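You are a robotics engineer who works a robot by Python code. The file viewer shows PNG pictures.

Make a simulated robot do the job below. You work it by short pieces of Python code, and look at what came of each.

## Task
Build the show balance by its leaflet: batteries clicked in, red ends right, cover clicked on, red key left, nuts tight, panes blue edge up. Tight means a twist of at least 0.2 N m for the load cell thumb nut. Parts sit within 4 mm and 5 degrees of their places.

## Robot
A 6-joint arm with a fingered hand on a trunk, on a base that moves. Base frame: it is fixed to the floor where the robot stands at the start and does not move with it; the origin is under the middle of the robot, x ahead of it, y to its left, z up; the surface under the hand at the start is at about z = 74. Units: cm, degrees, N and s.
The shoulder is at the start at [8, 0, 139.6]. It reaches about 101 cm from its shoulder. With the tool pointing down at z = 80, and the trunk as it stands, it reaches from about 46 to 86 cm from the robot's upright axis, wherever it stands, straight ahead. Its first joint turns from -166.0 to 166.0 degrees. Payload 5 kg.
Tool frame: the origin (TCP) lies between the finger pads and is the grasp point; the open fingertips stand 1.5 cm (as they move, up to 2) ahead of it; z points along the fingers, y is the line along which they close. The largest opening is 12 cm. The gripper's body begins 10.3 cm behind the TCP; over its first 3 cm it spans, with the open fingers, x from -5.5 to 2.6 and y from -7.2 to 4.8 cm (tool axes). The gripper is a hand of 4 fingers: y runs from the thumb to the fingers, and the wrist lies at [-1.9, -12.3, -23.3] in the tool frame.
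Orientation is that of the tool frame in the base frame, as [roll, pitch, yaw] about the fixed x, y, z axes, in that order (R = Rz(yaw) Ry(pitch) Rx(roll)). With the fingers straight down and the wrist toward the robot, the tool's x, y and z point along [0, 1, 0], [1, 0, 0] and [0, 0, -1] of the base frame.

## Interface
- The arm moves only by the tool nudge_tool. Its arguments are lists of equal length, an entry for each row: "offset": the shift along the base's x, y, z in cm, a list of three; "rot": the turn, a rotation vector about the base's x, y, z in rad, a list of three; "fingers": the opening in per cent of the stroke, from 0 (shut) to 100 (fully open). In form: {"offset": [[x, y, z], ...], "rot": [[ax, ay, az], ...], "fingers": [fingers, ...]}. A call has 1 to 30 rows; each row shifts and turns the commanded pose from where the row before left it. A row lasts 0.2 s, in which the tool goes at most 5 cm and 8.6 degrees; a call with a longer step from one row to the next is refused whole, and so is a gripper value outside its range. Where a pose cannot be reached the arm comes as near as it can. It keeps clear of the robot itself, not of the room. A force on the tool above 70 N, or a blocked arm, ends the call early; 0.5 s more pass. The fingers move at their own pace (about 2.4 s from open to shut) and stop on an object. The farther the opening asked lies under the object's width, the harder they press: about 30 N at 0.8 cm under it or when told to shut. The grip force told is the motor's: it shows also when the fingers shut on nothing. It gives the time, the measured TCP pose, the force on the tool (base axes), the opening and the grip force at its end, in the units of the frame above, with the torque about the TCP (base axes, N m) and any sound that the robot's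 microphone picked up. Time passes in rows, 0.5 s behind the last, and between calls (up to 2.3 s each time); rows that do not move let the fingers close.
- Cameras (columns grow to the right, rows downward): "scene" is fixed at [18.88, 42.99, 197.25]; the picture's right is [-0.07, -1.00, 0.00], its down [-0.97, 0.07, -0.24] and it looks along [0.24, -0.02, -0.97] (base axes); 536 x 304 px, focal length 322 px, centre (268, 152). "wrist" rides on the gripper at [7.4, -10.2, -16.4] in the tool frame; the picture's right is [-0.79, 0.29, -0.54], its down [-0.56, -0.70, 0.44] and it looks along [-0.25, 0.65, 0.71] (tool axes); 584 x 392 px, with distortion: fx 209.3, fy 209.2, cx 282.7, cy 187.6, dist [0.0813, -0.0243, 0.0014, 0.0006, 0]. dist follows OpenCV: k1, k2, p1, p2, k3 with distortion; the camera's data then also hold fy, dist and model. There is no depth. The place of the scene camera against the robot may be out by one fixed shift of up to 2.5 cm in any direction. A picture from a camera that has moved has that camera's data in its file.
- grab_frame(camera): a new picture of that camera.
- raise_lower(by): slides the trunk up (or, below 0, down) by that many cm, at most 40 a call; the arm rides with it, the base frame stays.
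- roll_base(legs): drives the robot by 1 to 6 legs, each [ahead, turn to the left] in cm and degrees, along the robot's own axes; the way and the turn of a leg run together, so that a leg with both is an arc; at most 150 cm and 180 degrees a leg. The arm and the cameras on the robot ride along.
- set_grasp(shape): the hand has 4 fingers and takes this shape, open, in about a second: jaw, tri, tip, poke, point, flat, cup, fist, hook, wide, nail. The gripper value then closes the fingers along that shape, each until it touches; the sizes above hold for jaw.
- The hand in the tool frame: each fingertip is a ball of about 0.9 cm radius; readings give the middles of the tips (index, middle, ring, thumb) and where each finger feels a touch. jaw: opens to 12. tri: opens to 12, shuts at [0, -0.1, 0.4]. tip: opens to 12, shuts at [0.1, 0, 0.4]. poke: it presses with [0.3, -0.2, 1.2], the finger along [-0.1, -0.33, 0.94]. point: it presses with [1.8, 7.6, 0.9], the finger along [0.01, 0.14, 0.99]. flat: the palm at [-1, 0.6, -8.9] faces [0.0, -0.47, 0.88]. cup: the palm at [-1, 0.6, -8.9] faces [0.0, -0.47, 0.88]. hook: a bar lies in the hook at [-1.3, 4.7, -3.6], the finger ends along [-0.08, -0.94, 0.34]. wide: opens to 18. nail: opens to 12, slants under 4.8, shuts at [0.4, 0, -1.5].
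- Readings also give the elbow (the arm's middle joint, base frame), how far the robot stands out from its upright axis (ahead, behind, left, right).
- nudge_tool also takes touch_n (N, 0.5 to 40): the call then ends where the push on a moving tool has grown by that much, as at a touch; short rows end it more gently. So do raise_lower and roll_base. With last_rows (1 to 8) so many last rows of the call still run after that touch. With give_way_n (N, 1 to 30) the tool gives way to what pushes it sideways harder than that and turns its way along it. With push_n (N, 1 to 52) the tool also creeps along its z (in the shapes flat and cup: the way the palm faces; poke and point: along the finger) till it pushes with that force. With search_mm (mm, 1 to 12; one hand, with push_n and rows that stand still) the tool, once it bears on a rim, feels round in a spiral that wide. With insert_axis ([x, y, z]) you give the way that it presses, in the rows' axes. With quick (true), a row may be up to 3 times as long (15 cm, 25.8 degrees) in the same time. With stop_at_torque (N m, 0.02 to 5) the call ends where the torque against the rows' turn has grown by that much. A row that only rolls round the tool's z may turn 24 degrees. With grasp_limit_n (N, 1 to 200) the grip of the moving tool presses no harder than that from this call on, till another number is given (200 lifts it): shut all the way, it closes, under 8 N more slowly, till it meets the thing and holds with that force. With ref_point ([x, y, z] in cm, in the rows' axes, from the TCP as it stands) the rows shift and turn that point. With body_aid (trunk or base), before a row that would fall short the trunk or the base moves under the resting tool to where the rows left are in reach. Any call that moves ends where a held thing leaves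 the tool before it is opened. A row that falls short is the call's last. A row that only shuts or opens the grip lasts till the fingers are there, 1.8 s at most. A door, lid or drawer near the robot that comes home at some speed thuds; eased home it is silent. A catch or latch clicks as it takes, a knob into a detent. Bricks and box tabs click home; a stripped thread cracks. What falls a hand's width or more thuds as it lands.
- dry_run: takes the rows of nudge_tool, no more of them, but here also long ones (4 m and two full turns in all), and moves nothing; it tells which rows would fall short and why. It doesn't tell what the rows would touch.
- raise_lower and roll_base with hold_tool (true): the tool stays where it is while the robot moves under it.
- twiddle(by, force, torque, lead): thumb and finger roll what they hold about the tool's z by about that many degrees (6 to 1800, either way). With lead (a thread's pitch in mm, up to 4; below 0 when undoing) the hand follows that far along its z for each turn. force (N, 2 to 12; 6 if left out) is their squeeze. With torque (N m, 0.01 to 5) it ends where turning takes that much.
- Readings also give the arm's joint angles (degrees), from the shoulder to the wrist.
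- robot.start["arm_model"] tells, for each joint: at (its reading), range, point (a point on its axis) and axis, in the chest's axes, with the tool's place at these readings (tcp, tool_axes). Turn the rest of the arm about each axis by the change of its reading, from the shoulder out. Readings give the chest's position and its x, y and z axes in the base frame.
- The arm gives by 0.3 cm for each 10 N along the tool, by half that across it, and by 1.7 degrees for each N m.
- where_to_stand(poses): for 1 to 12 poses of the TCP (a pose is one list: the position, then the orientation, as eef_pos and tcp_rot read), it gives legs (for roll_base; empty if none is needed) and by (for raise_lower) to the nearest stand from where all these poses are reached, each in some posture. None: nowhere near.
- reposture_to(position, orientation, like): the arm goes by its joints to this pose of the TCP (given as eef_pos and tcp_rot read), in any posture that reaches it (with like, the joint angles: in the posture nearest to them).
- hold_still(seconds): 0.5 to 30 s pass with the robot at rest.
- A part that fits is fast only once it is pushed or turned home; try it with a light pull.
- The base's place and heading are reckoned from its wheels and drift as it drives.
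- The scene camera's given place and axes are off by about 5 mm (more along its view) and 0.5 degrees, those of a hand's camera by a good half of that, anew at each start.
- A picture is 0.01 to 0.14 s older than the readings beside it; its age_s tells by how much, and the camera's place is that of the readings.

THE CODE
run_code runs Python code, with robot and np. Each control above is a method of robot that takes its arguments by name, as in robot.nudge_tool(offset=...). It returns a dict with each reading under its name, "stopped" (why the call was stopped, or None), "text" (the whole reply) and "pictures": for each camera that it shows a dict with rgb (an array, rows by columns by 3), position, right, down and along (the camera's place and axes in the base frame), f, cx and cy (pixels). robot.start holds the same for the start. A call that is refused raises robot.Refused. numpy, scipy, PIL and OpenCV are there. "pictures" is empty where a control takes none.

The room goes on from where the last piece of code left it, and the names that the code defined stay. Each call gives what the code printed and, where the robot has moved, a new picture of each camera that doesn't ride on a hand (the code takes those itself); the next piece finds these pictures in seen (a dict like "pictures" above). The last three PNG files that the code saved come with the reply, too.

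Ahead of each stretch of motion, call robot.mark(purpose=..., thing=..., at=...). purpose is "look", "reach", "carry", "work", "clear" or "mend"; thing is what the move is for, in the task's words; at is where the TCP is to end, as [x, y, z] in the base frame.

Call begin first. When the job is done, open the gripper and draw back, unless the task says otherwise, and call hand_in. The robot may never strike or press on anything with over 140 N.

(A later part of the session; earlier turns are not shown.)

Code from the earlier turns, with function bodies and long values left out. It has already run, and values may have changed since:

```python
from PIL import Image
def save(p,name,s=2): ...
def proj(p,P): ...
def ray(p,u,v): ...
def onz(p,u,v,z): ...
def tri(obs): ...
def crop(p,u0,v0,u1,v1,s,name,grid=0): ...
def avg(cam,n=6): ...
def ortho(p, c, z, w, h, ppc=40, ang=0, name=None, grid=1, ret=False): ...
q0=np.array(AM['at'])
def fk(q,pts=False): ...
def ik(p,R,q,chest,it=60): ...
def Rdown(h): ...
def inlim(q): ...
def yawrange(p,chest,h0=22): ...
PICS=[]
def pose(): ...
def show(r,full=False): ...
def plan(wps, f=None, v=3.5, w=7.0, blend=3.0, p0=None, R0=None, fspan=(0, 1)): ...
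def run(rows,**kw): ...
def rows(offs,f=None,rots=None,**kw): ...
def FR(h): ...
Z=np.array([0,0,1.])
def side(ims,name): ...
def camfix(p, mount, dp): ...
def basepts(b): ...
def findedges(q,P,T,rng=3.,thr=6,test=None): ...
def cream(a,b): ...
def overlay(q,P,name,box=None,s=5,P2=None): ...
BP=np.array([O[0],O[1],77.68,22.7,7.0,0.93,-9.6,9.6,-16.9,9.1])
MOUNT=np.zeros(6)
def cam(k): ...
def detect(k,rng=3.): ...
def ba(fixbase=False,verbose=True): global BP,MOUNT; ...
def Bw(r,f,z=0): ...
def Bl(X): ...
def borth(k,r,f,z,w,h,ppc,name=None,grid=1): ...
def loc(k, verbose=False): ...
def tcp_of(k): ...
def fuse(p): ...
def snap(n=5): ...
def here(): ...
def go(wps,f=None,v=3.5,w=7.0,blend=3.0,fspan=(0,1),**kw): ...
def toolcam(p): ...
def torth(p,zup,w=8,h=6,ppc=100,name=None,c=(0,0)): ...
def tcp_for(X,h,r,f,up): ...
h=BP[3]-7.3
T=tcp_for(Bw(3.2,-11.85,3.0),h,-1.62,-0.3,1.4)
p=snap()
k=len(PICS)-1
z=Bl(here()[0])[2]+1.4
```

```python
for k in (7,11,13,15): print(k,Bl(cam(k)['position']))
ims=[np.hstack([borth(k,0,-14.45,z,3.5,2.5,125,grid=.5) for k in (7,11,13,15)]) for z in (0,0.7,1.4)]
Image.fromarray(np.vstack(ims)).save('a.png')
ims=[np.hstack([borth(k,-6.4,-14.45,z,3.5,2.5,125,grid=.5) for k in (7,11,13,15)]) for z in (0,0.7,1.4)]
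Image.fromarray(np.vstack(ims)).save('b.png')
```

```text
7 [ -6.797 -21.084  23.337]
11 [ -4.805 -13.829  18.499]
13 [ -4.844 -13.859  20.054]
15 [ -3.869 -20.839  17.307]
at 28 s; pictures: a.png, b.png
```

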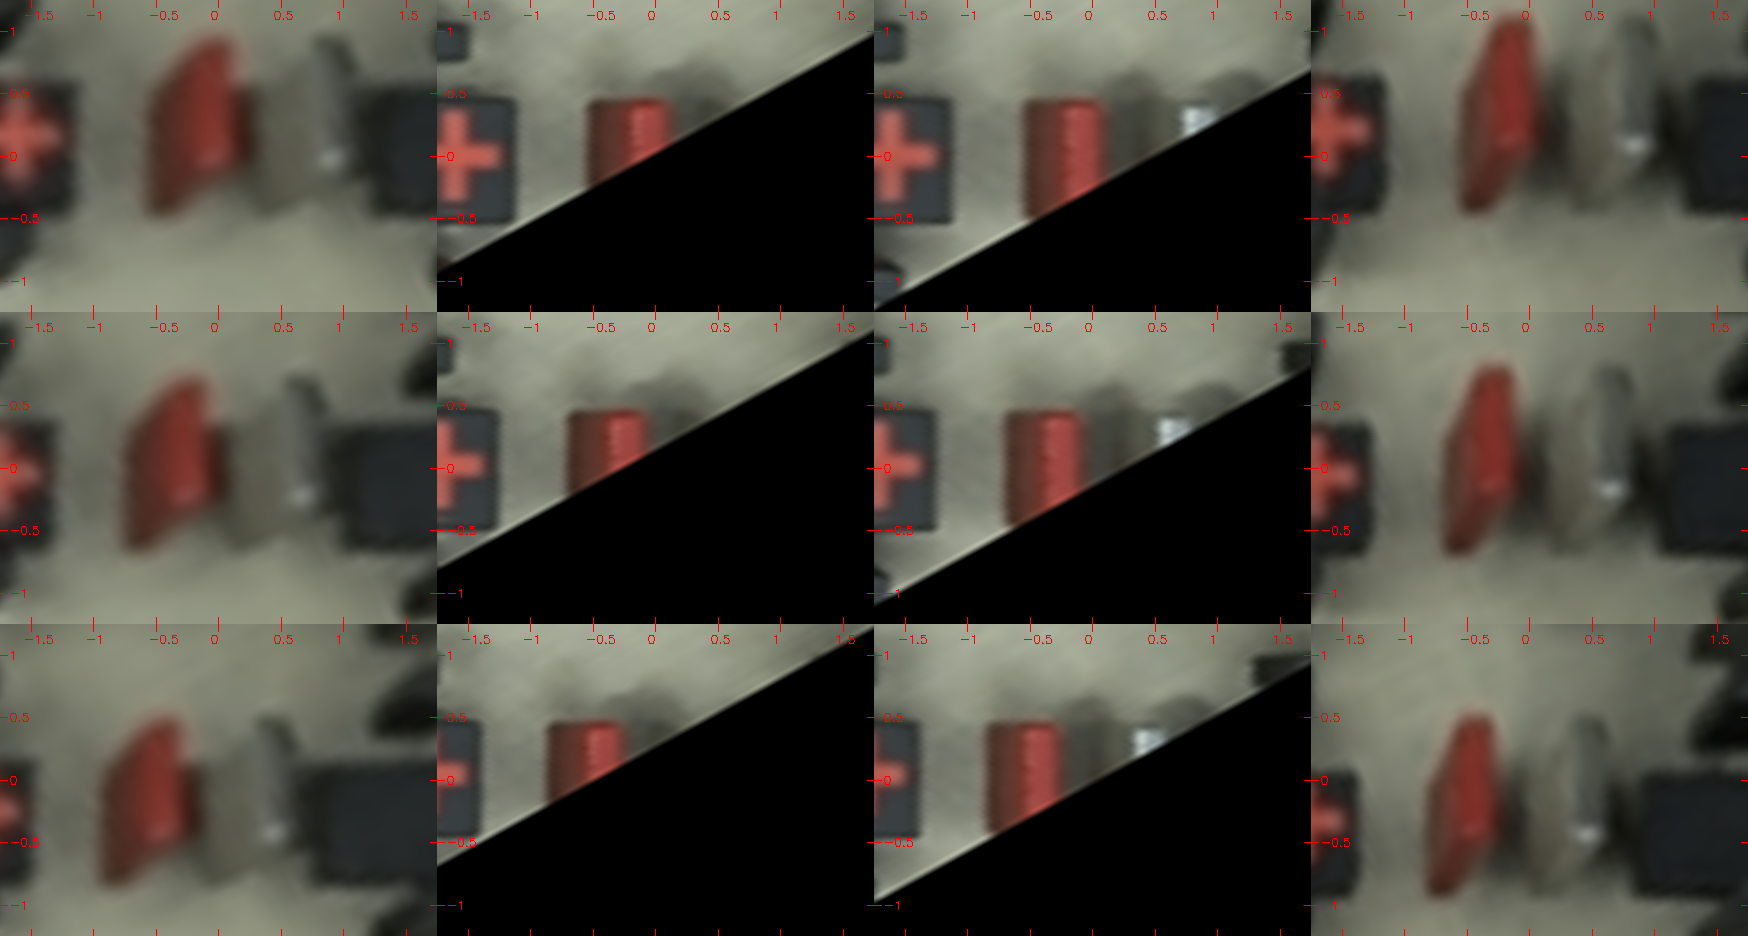

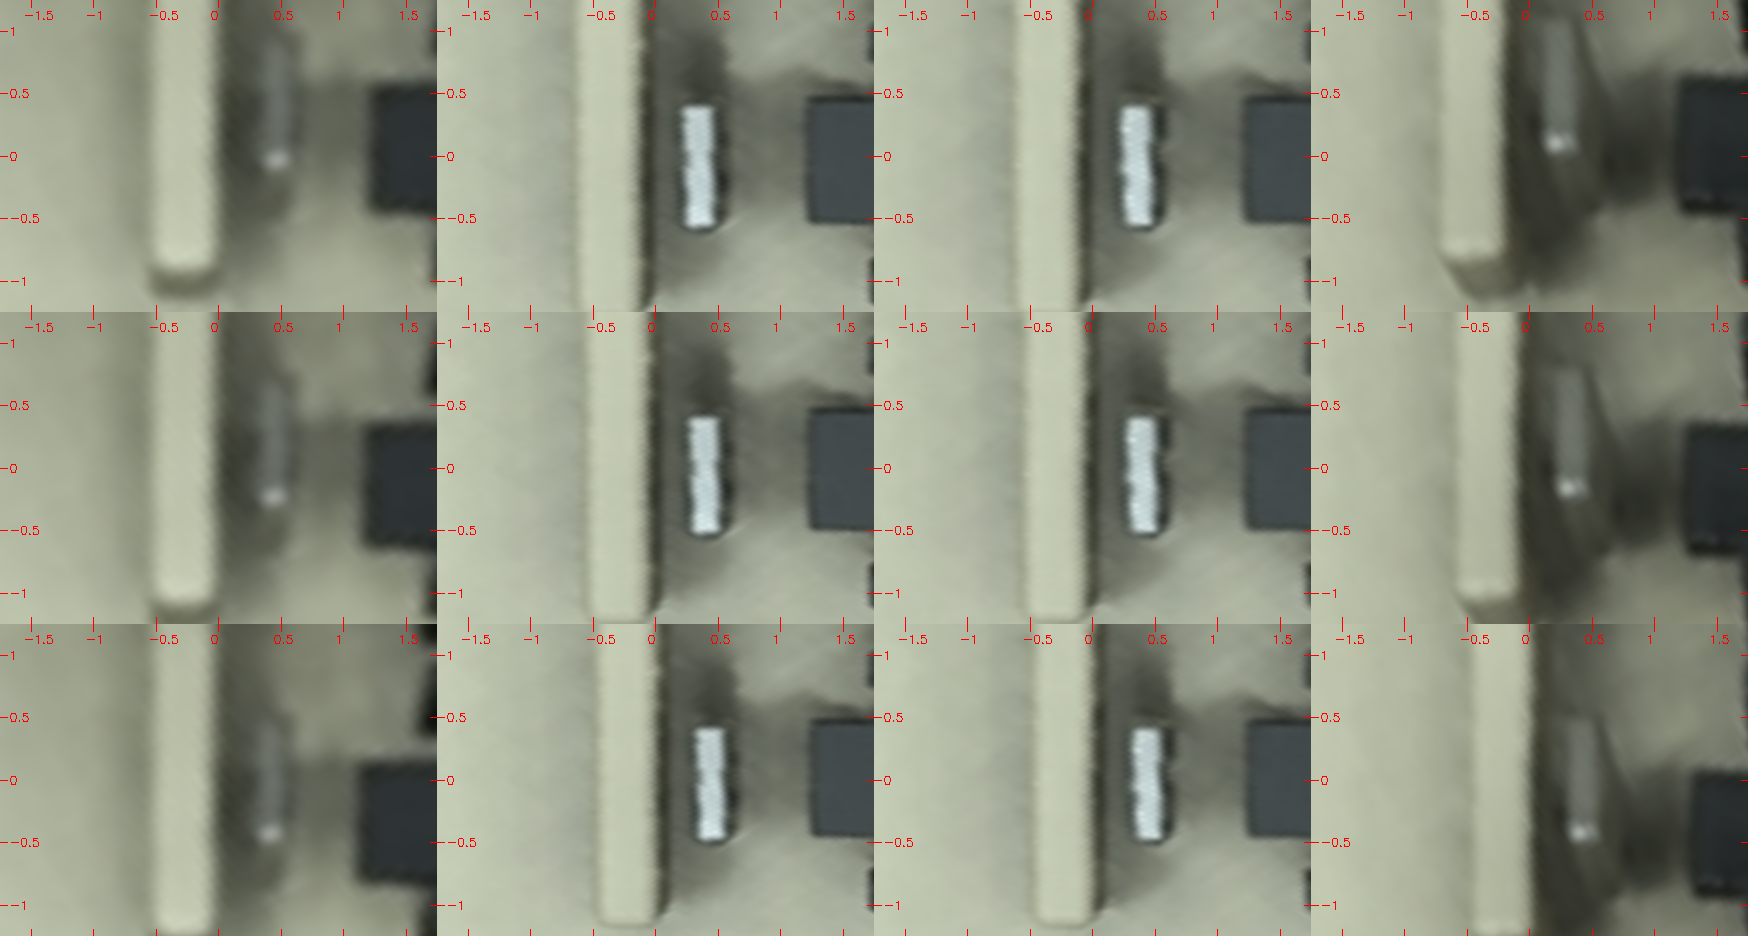

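```python
FB,RB=FR(BP[3])
r=rows([-.09*RB]*2+[[0,0,0]]+[[0,0,-.15]]*6,touch_n=3)
p=snap(); k=len(PICS)-1; q=loc(k); z=Bl(here()[0])[2]+1.4; print('axis height',z,Bl(here()[0]))
side([torth(p,1.4,c=(0,1)),borth(k,3.2,-11.85,z,8,6,100,grid=.5)],'a.png'); crop(p,190,170,340,300,10,'b.png',5)
```

```text
t30.0 pos [41.82, 21.81, 78.55] h 16.0 z [0.003, 0.001, -1.0] F [-0.8, -1.1, 0.7] M [0.01, -0.02, 0.0] w 1.03 gf 5.1 stop: stopped in row 6: the force on the tool changed by as much as was asked; the commanded pose now lies on the row's line, as far along as the tool got
    fingertips: [[0.54, 1.32, -1.53], [-1.13, -0.31, -6.76], [-3.27, -0.57, -7.67], [0.29, -1.53, -1.64]]
    touch: [[0.42, 0.56, -1.45], -, -, [0.23, -0.79, -1.54]]
    joints allow a turn about the tool's z of: [80.0, -120.0]
    stopped in row 6: the force on the tool changed by as much as was asked; the commanded pose now lies on the row's line, as far along as the tool got
pic 16
loc 16 [ 0.049  0.073 -0.024 -0.001  0.035 -0.016] 78 rms 0.36
axis height 2.027697286460105 [  4.676 -11.729   0.628]
at 30 s; pictures: scene, a.png, b.png
```

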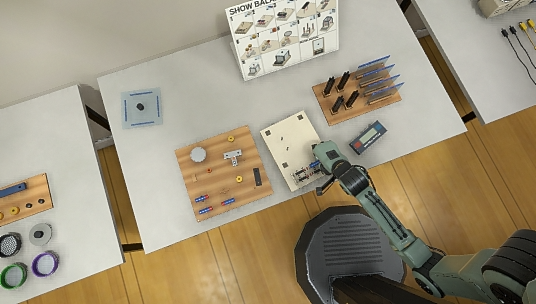

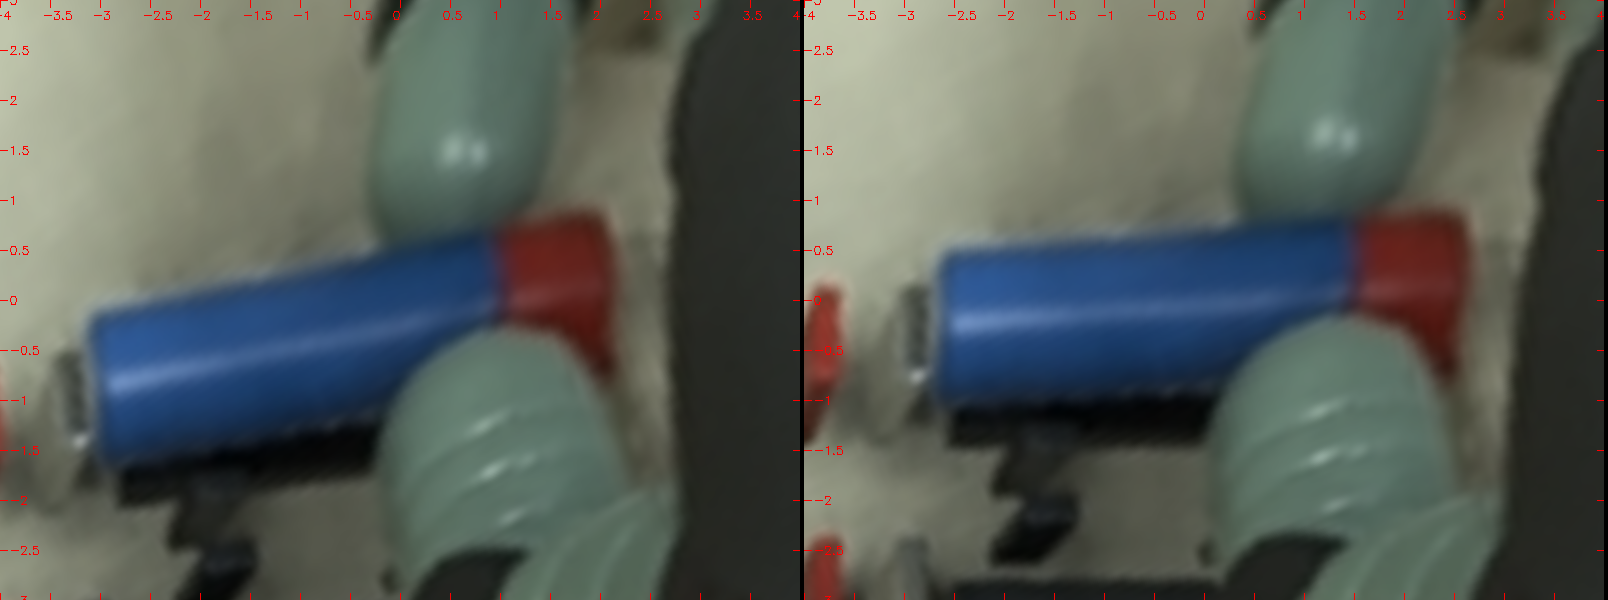

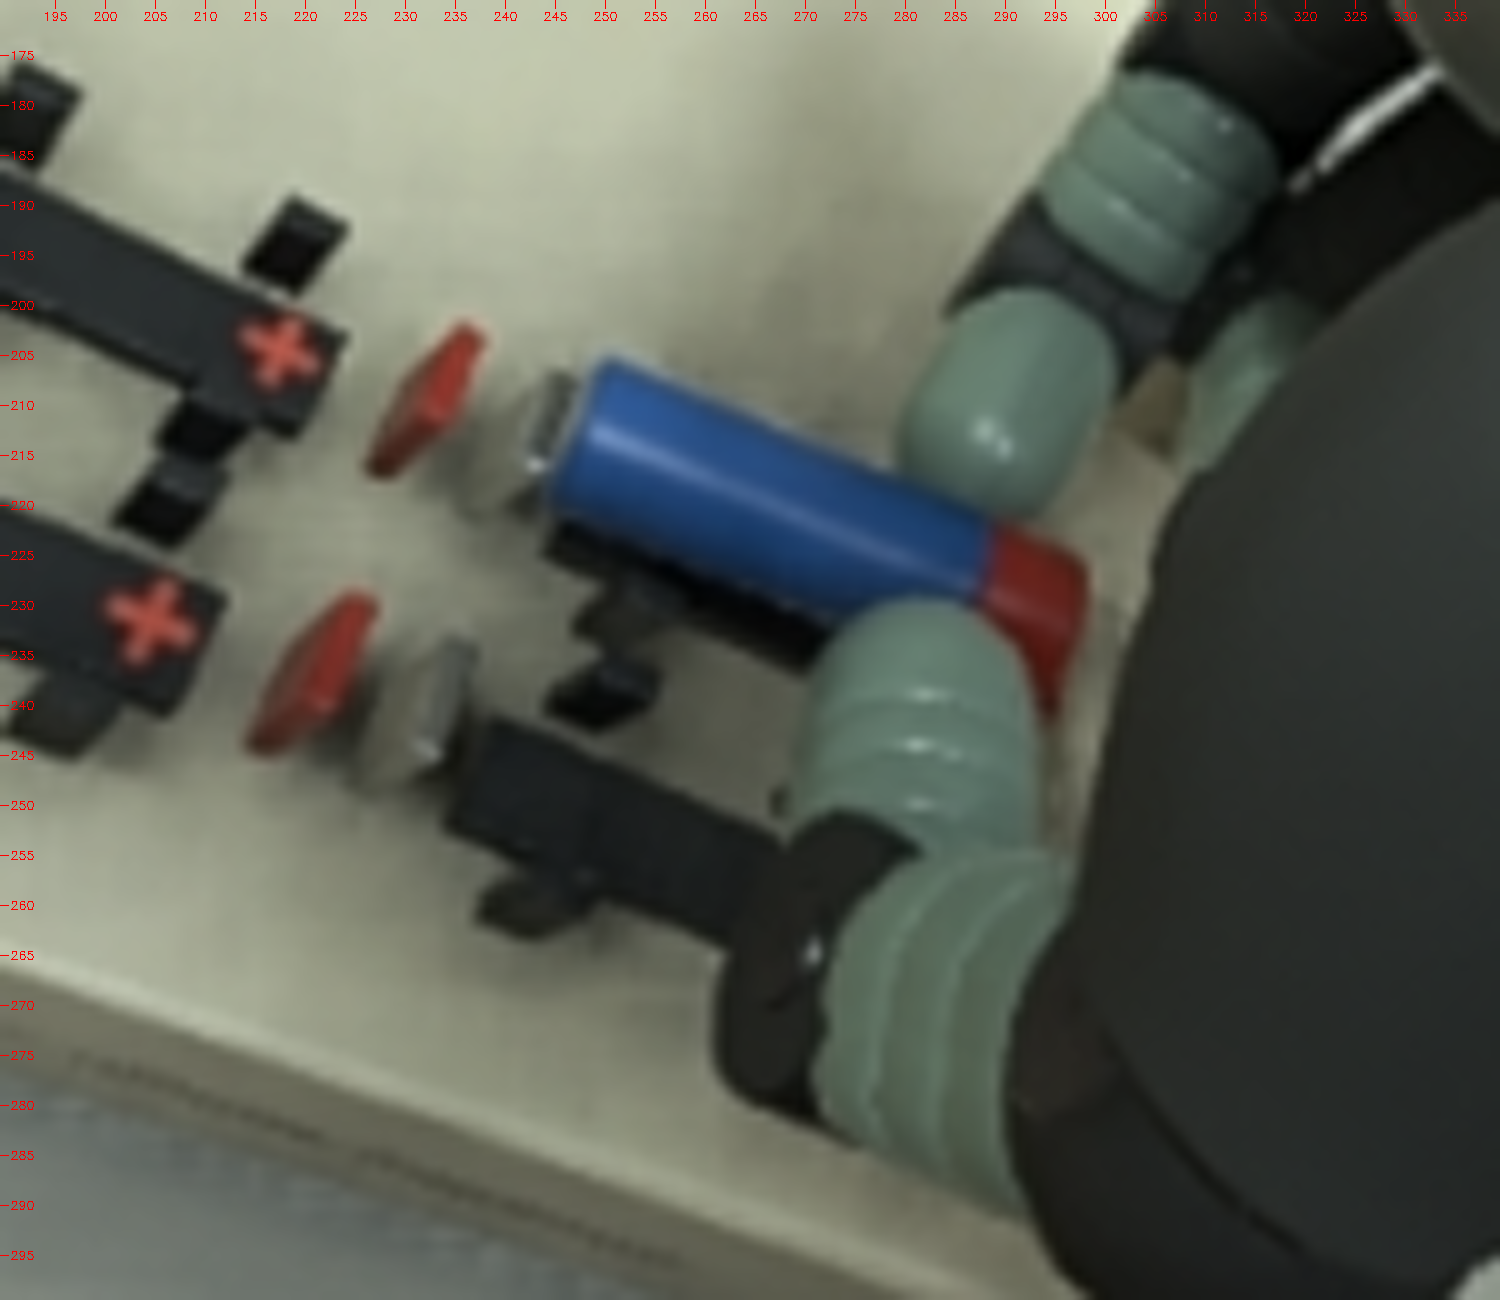

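```python
ims=[np.hstack([borth(k,-3.2,-13.15,z,6.4,5.8,135,grid=.5) for k in (11,16)]) for z in (0,1.1)]
Image.fromarray(np.vstack(ims)).save('a.png')
crop(PICS[16],120,140,260,260,12,'b.png',5)
```

```text
at 30 s; pictures: a.png, b.png
```

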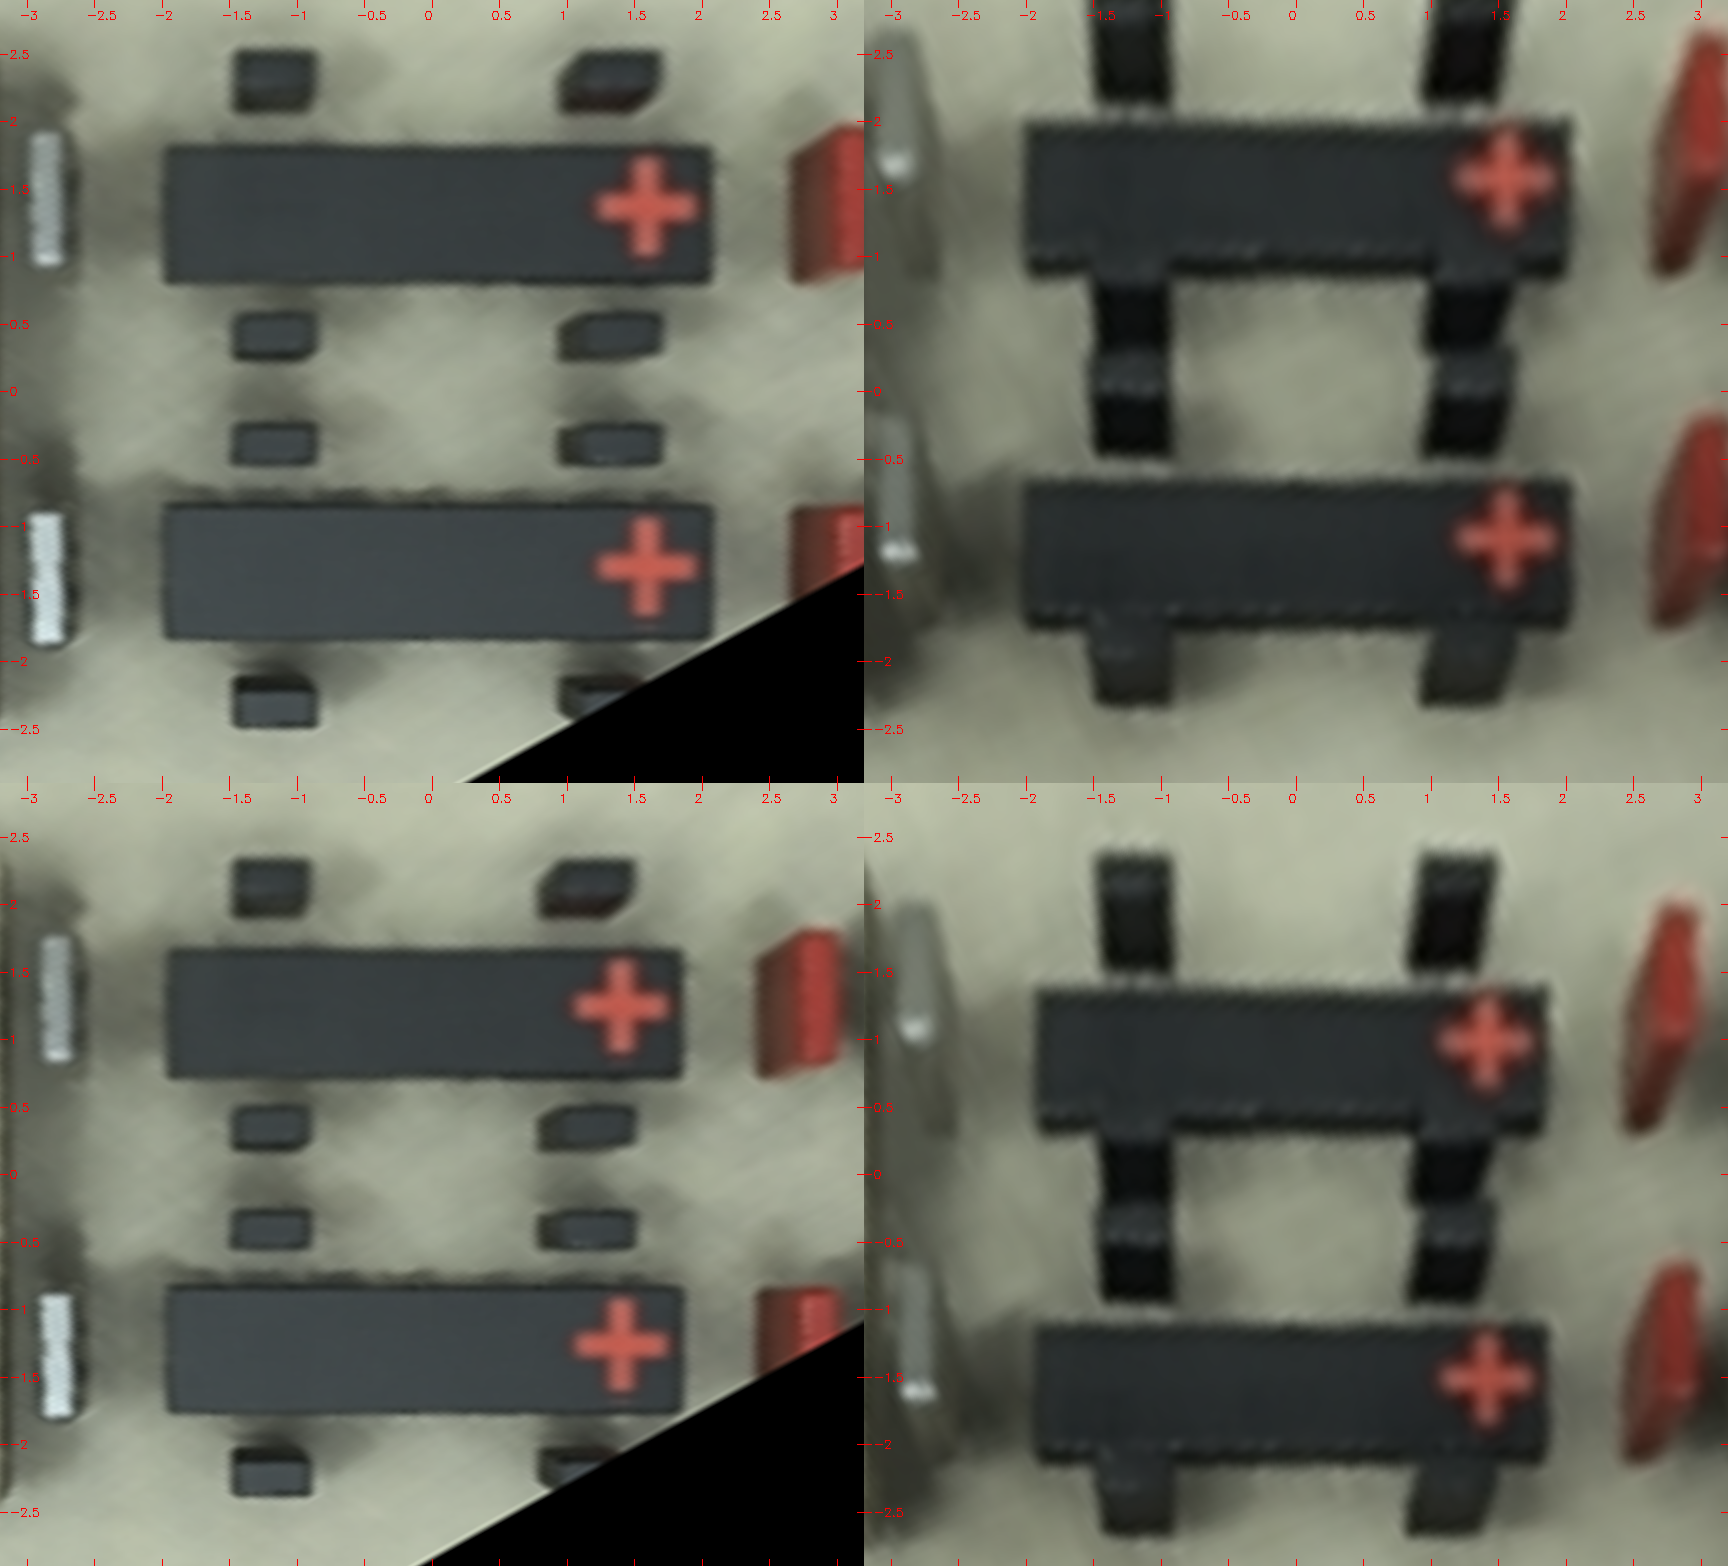

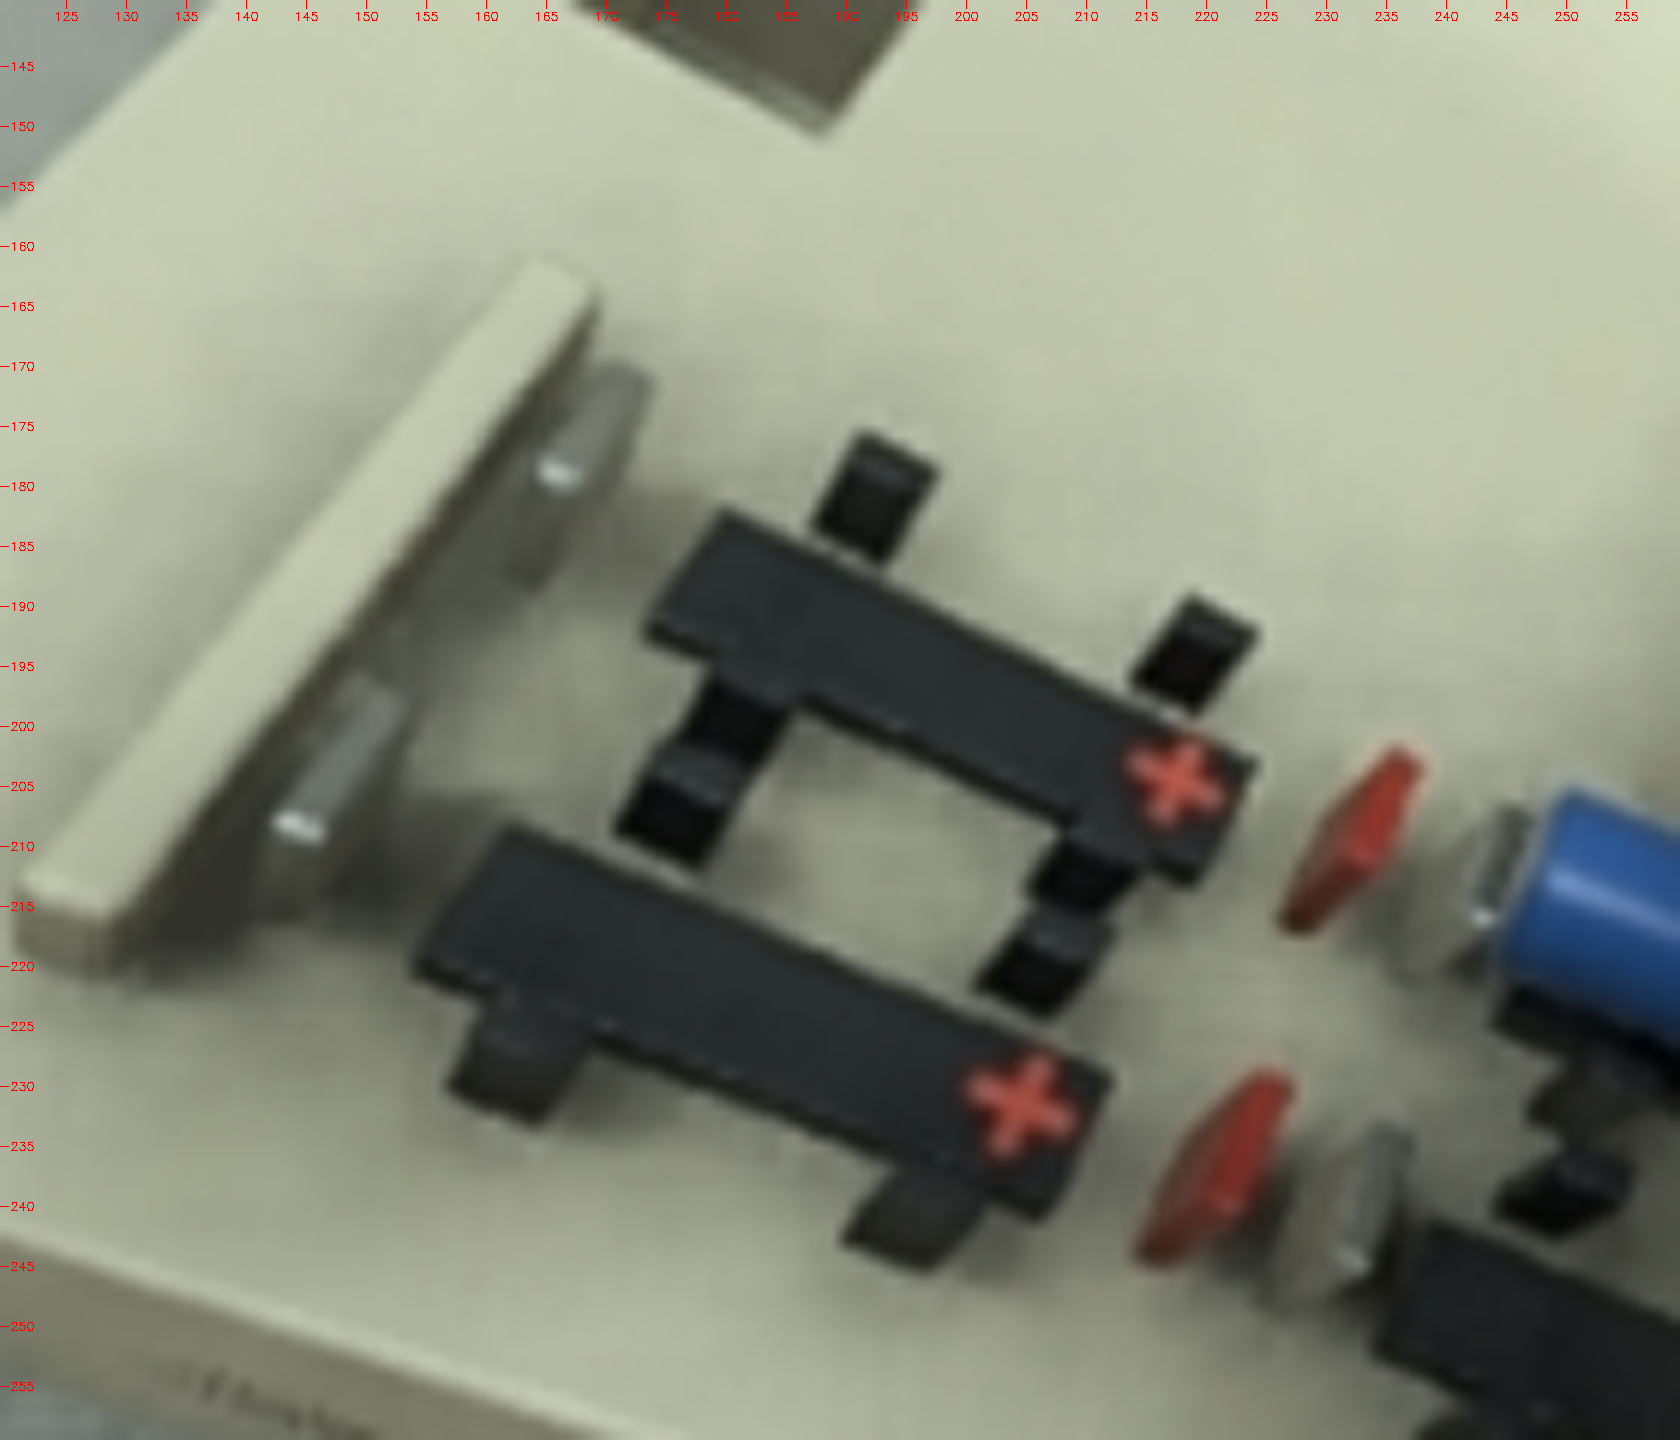

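```python
robot.mark(purpose='clear',thing='battery',at=(here()[0]+[0,0,3]).tolist())
r=rows([.05*RB,[0,0,0],[0,0,0],[0,0,.5],[0,0,1],[0,0,1.2],[0,0,.6]],f=20)
p=snap(); k=len(PICS)-1; q=loc(k)
borth(k,3.2,-11.85,1.12,8,6,100,'a.png',grid=.5); crop(p,190,170,340,300,10,'b.png',5)
```

```text
t32.7 pos [41.83, 21.99, 81.86] h 16.0 z [0.004, -0.001, -1.0] F [0.4, 0.1, -0.6] M [0.04, 0.0, -0.02] w 2.55 gf 0.0 stop: None
    fingertips: [[0.41, 2.24, -1.47], [-1.16, -0.49, -5.56], [-3.37, -0.79, -6.6], [0.28, -2.31, -1.69]]
    joints allow a turn about the tool's z of: [70.0, -110.0]
pic 17
loc 17 [ 0.041 -0.004 -0.034 -0.004  0.026  0.02 ] 86 rms 0.31
at 33 s; pictures: scene, a.png, b.png
```

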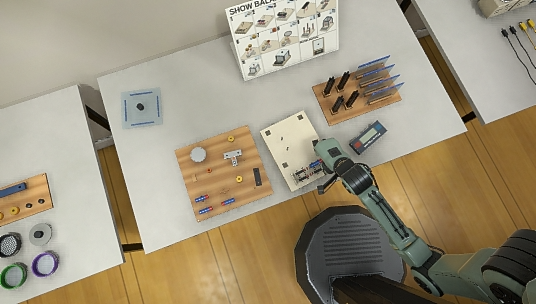

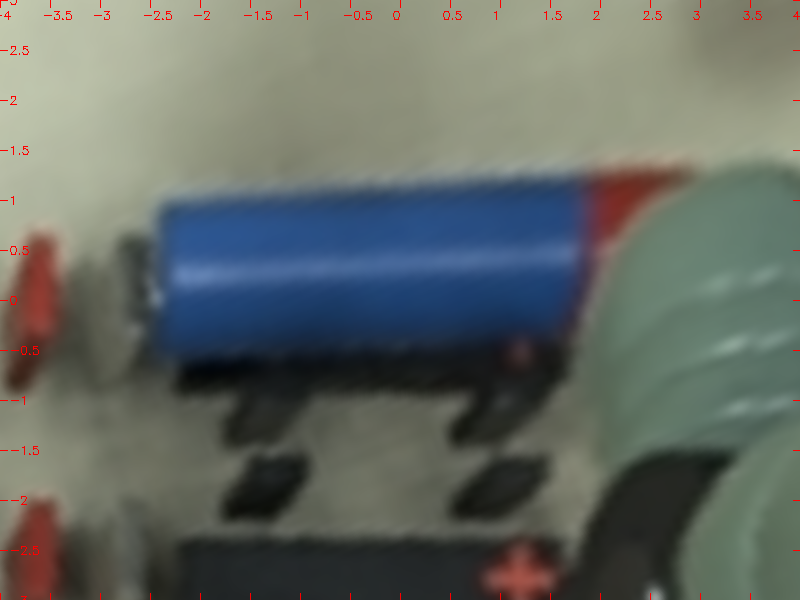

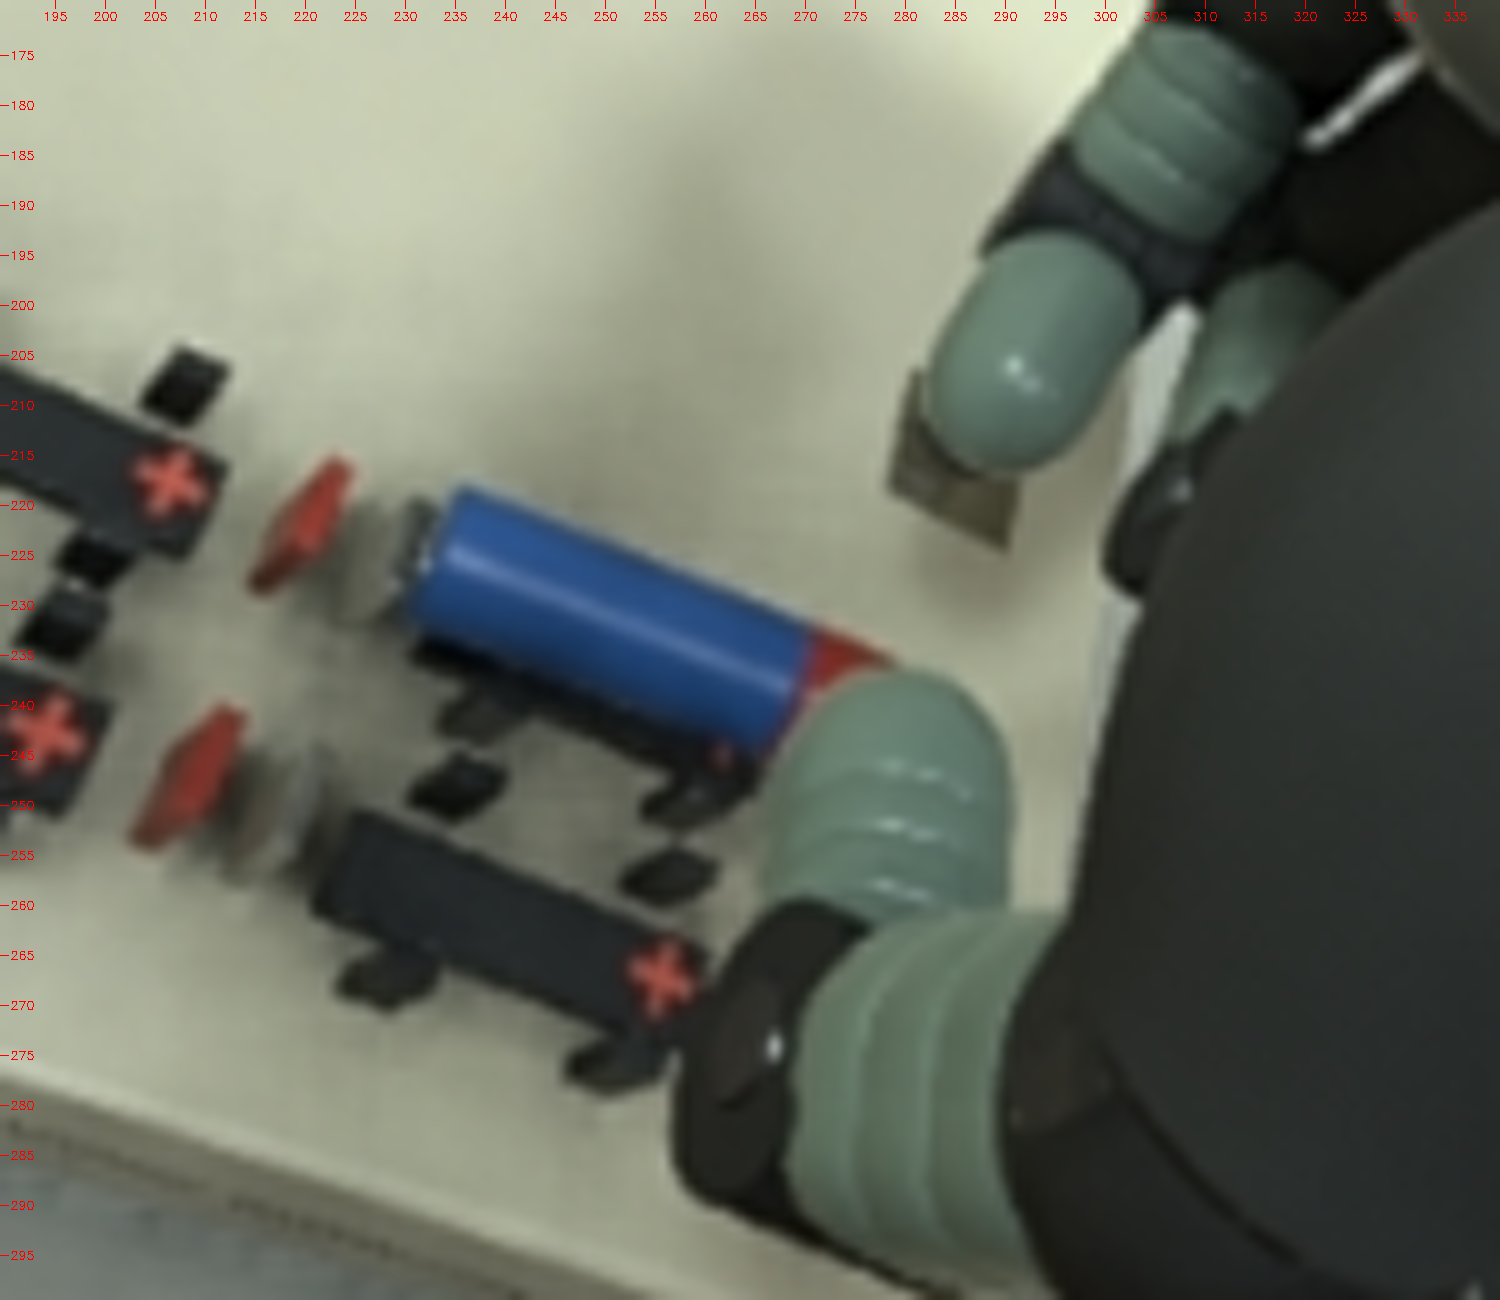

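```python
h=BP[3]; T=tcp_for(Bw(3.3,-11.85,3.2),h,-.38,-0.05,.65)
robot.mark(purpose='work',thing='battery',at=(T-[0,0,1.3]).tolist())
go([(T+[0,0,.6],Rdown(h)),(T,None)],f=0,v=.8,w=2,blend=.4)
p=snap(); crop(p,190,170,340,300,10,'a.png',5)
r=rows([[0,0,-.2]]*12,touch_n=12)
p=snap(); k=len(PICS)-1; q=loc(k); print(Bl(here()[0]))
borth(k,3.2,-11.85,1.12,8,6,100,'b.png',grid=.5)
```

```text
t34.6 pos [41.34, 22.92, 80.47] h 22.9 z [-0.008, 0.002, -1.0] F [0.8, 0.2, 0.0] M [-0.03, 0.01, -0.02] w 0.0 gf 4.7 stop: None
    fingertips: [[0.64, 0.56, -1.45], [-1.13, -0.49, -5.9], [-3.31, -0.81, -6.96], [0.31, -0.98, -1.71]]
    joints allow a turn about the tool's z of: [80.0, -110.0]
pic 18
t37.4 pos [41.33, 22.85, 79.17] h 22.9 z [-0.008, 0.006, -1.0] F [1.4, -0.4, 2.9] M [0.06, -0.01, -0.02] w 0.0 gf 5.3 stop: stopped in row 12: the force on the tool changed by as much as was asked; the commanded pose now lies on the row's line, as far along as the tool got
    fingertips: [[0.64, 0.56, -1.45], [-1.1, -0.25, -6.72], [-3.36, -0.59, -7.63], [0.31, -0.98, -1.71]]
    joints allow a turn about the tool's z of: [80.0, -110.0]
    heard: snap
    stopped in row 12: the force on the tool changed by as much as was asked; the commanded pose now lies on the row's line, as far along as the tool got
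pic 19
loc 19 [ 0.109 -0.029 -0.074 -0.04   0.063 -0.029] 72 rms 0.36
[  3.675 -11.728   1.171]
at 37 s; pictures: scene, a.png, b.png
```

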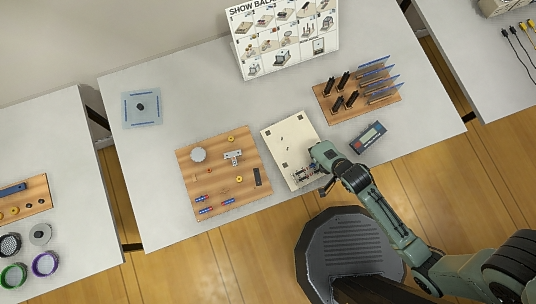

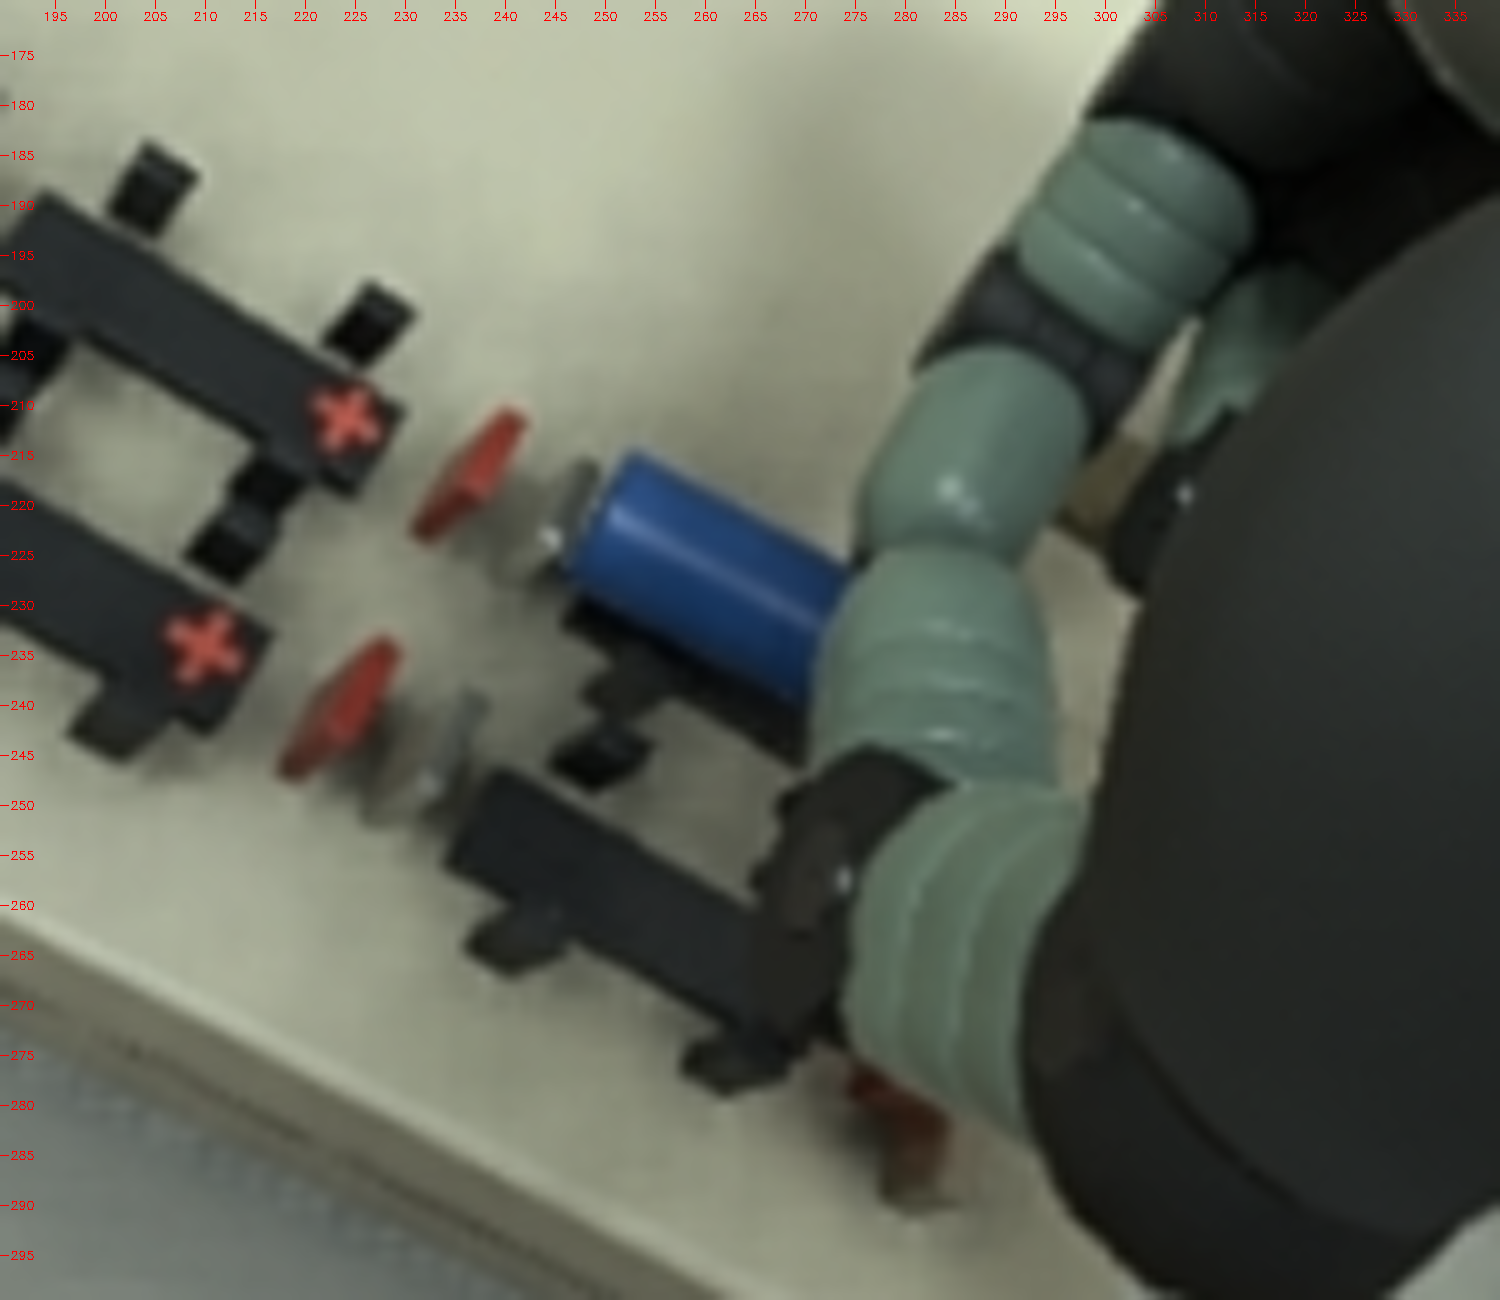

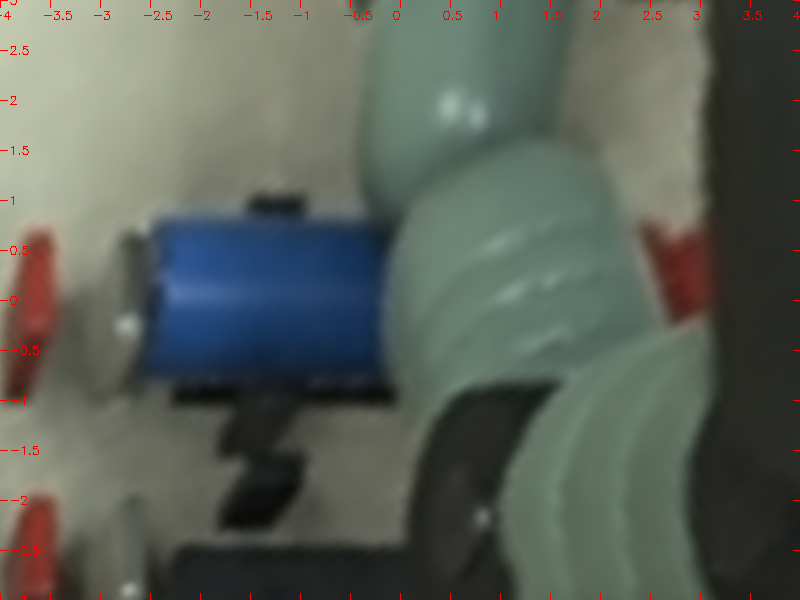

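```python
for k in (14,15,16,17,19): detect(k,1.5)
ba(verbose=False); print(BP,MOUNT)
side([ortho(cam(k),(31,62),75.9,18,14,50,16.6) for k in (3,4)],'a.png')
def track(path,chest,q=None):
    q=q0.copy() if q is None else q
    for p,h in path:
        q,e=ik(p,Rdown(h),q,chest)
    return q.round(0),round(e,2),inlim(q)
B4=np.array([29.7,56.6,74.6])
for cz in (124,126,128,130,132):
    print('A',cz,track([(B4+[0,0,6],h) for h in range(17,198,6)]+[(B4,197)],(0,0,cz)),track([(B4+[0,0,6],h) for h in range(17,198,6)],(0,0,cz)))
for sl in (-3.2,3.2):
  H=Bw(sl,-14.45,.6)
  for cz in (148,152,156):
    print('B',sl,cz,track([(H,h) for h in range(23,204,6)],(0,0,cz)),track([(H,h) for h in range(23,-158,-6)],(0,0,cz)),track([(B4,17)],(0,0,cz))[1:])
  for cz in (142,145,148): print('C',sl,cz,track([(H+[0,0,2],h) for h in range(23,-68,-6)],(0,0,cz)),track([(B4+[0,0,2],h) for h in range(17,108,6)],(0,0,cz)))
```

```text
[ 50.781  30.825  77.942  23.095   6.997   0.939  -9.503   9.471 -16.963
   9.06 ] [ 0.026  0.052 -0.298  0.089 -0.198 -0.118]
A 124 (array([ -62.,   61.,    0.,   19.,   26., -106., -133.]), np.float64(0.0), True) (array([ -62.,   56.,    0.,   39.,   29., -120., -126.]), np.float64(0.0), False)
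A 126 (array([ -62.,   64.,    0.,    9.,   25., -100., -137.]), np.float64(0.71), True) (array([ -62.,   57.,    0.,   35.,   28., -116., -128.]), np.float64(0.0), False)
A 128 (array([ -62.,   61.,    0.,   13.,   25., -101., -136.]), np.float64(1.71), True) (array([ -62.,   58.,    0.,   29.,   27., -112., -130.]), np.float64(0.0), True)
A 130 (array([ -62.,   57.,    0.,   19.,   25., -102., -136.]), np.float64(2.31), True) (array([ -62.,   61.,    0.,   19.,   26., -106., -133.]), np.float64(0.0), True)
A 132 (array([ -62.,   54.,    0.,   22.,   25., -102., -136.]), np.float64(3.0), True) (array([ -62.,   58.,    0.,   22.,   26., -106., -133.]), np.float64(0.56), True)
B -3.2 148 (array([ -42.,   23.,    0.,   56.,   12., -114., -160.]), np.float64(0.0), True) (array([ -42.,   23.,    0.,   56.,   12., -114.,  200.]), np.float64(0.0), False) (np.float64(0.0), True)
B -3.2 152 (array([ -42.,   26.,    0.,   43.,   12., -105., -162.]), np.float64(0.0), True) (array([ -42.,   26.,    0.,   43.,   12., -105.,  198.]), np.float64(0.0), False) (np.float64(0.09), True)
B -3.2 156 (array([ -42.,   38.,    0.,   12.,   11.,  -86., -166.]), np.float64(0.02), True) (array([-42.,  38.,   0.,  12.,  11., -86., 194.]), np.float64(0.02), False) (np.float64(4.24), True)
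C -3.2 142 (array([ -61.,    9.,    0.,   90.,  -33., -119.,  117.]), np.float64(0.0), False) (array([-59.,  23.,   0.,  64.,  30., -63., -56.]), np.float64(0.0), True)
C -3.2 145 (array([ -61.,    9.,    0.,   85.,  -32., -115.,  120.]), np.float64(0.0), True) (array([-59.,  24.,   0.,  56.,  32., -58., -60.]), np.float64(0.0), True)
C -3.2 148 (array([ -61.,    9.,    0.,   79.,  -31., -111.,  122.]), np.float64(0.0), True) (array([-59.,  26.,   0.,  48.,  34., -52., -64.]), np.float64(0.0), True)
B 3.2 148 (array([ -35.,   20.,    0.,   61.,    8., -117., -167.]), np.float64(0.0), False) (array([ -35.,   20.,    0.,   61.,    8., -117.,  193.]), np.float64(0.0), False) (np.float64(0.0), True)
B 3.2 152 (array([ -35.,   23.,    0.,   50.,    8., -108., -168.]), np.float64(0.0), True) (array([ -35.,   23.,    0.,   50.,    8., -108.,  192.]), np.float64(0.0), False) (np.float64(0.09), True)
B 3.2 156 (array([ -35.,   28.,    0.,   32.,    7.,  -97., -170.]), np.float64(0.0), True) (array([-35.,  28.,   0.,  32.,   7., -97., 190.]), np.float64(0.0), False) (np.float64(4.24), True)
C 3.2 142 (array([ -54.,    4.,    0.,   96.,  -35., -116.,  109.]), np.float64(0.0), False) (array([-59.,  23.,   0.,  64.,  30., -63., -56.]), np.float64(0.0), True)
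C 3.2 145 (array([ -54.,    4.,    0.,   91.,  -34., -112.,  112.]), np.float64(0.0), True) (array([-59.,  24.,   0.,  56.,  32., -58., -60.]), np.float64(0.0), True)
C 3.2 148 (array([ -54.,    4.,    0.,   86.,  -33., -108.,  115.]), np.float64(0.0), True) (array([-59.,  26.,   0.,  48.,  34., -52., -64.]), np.float64(0.0), True)
at 37 s; pictures: a.png
```

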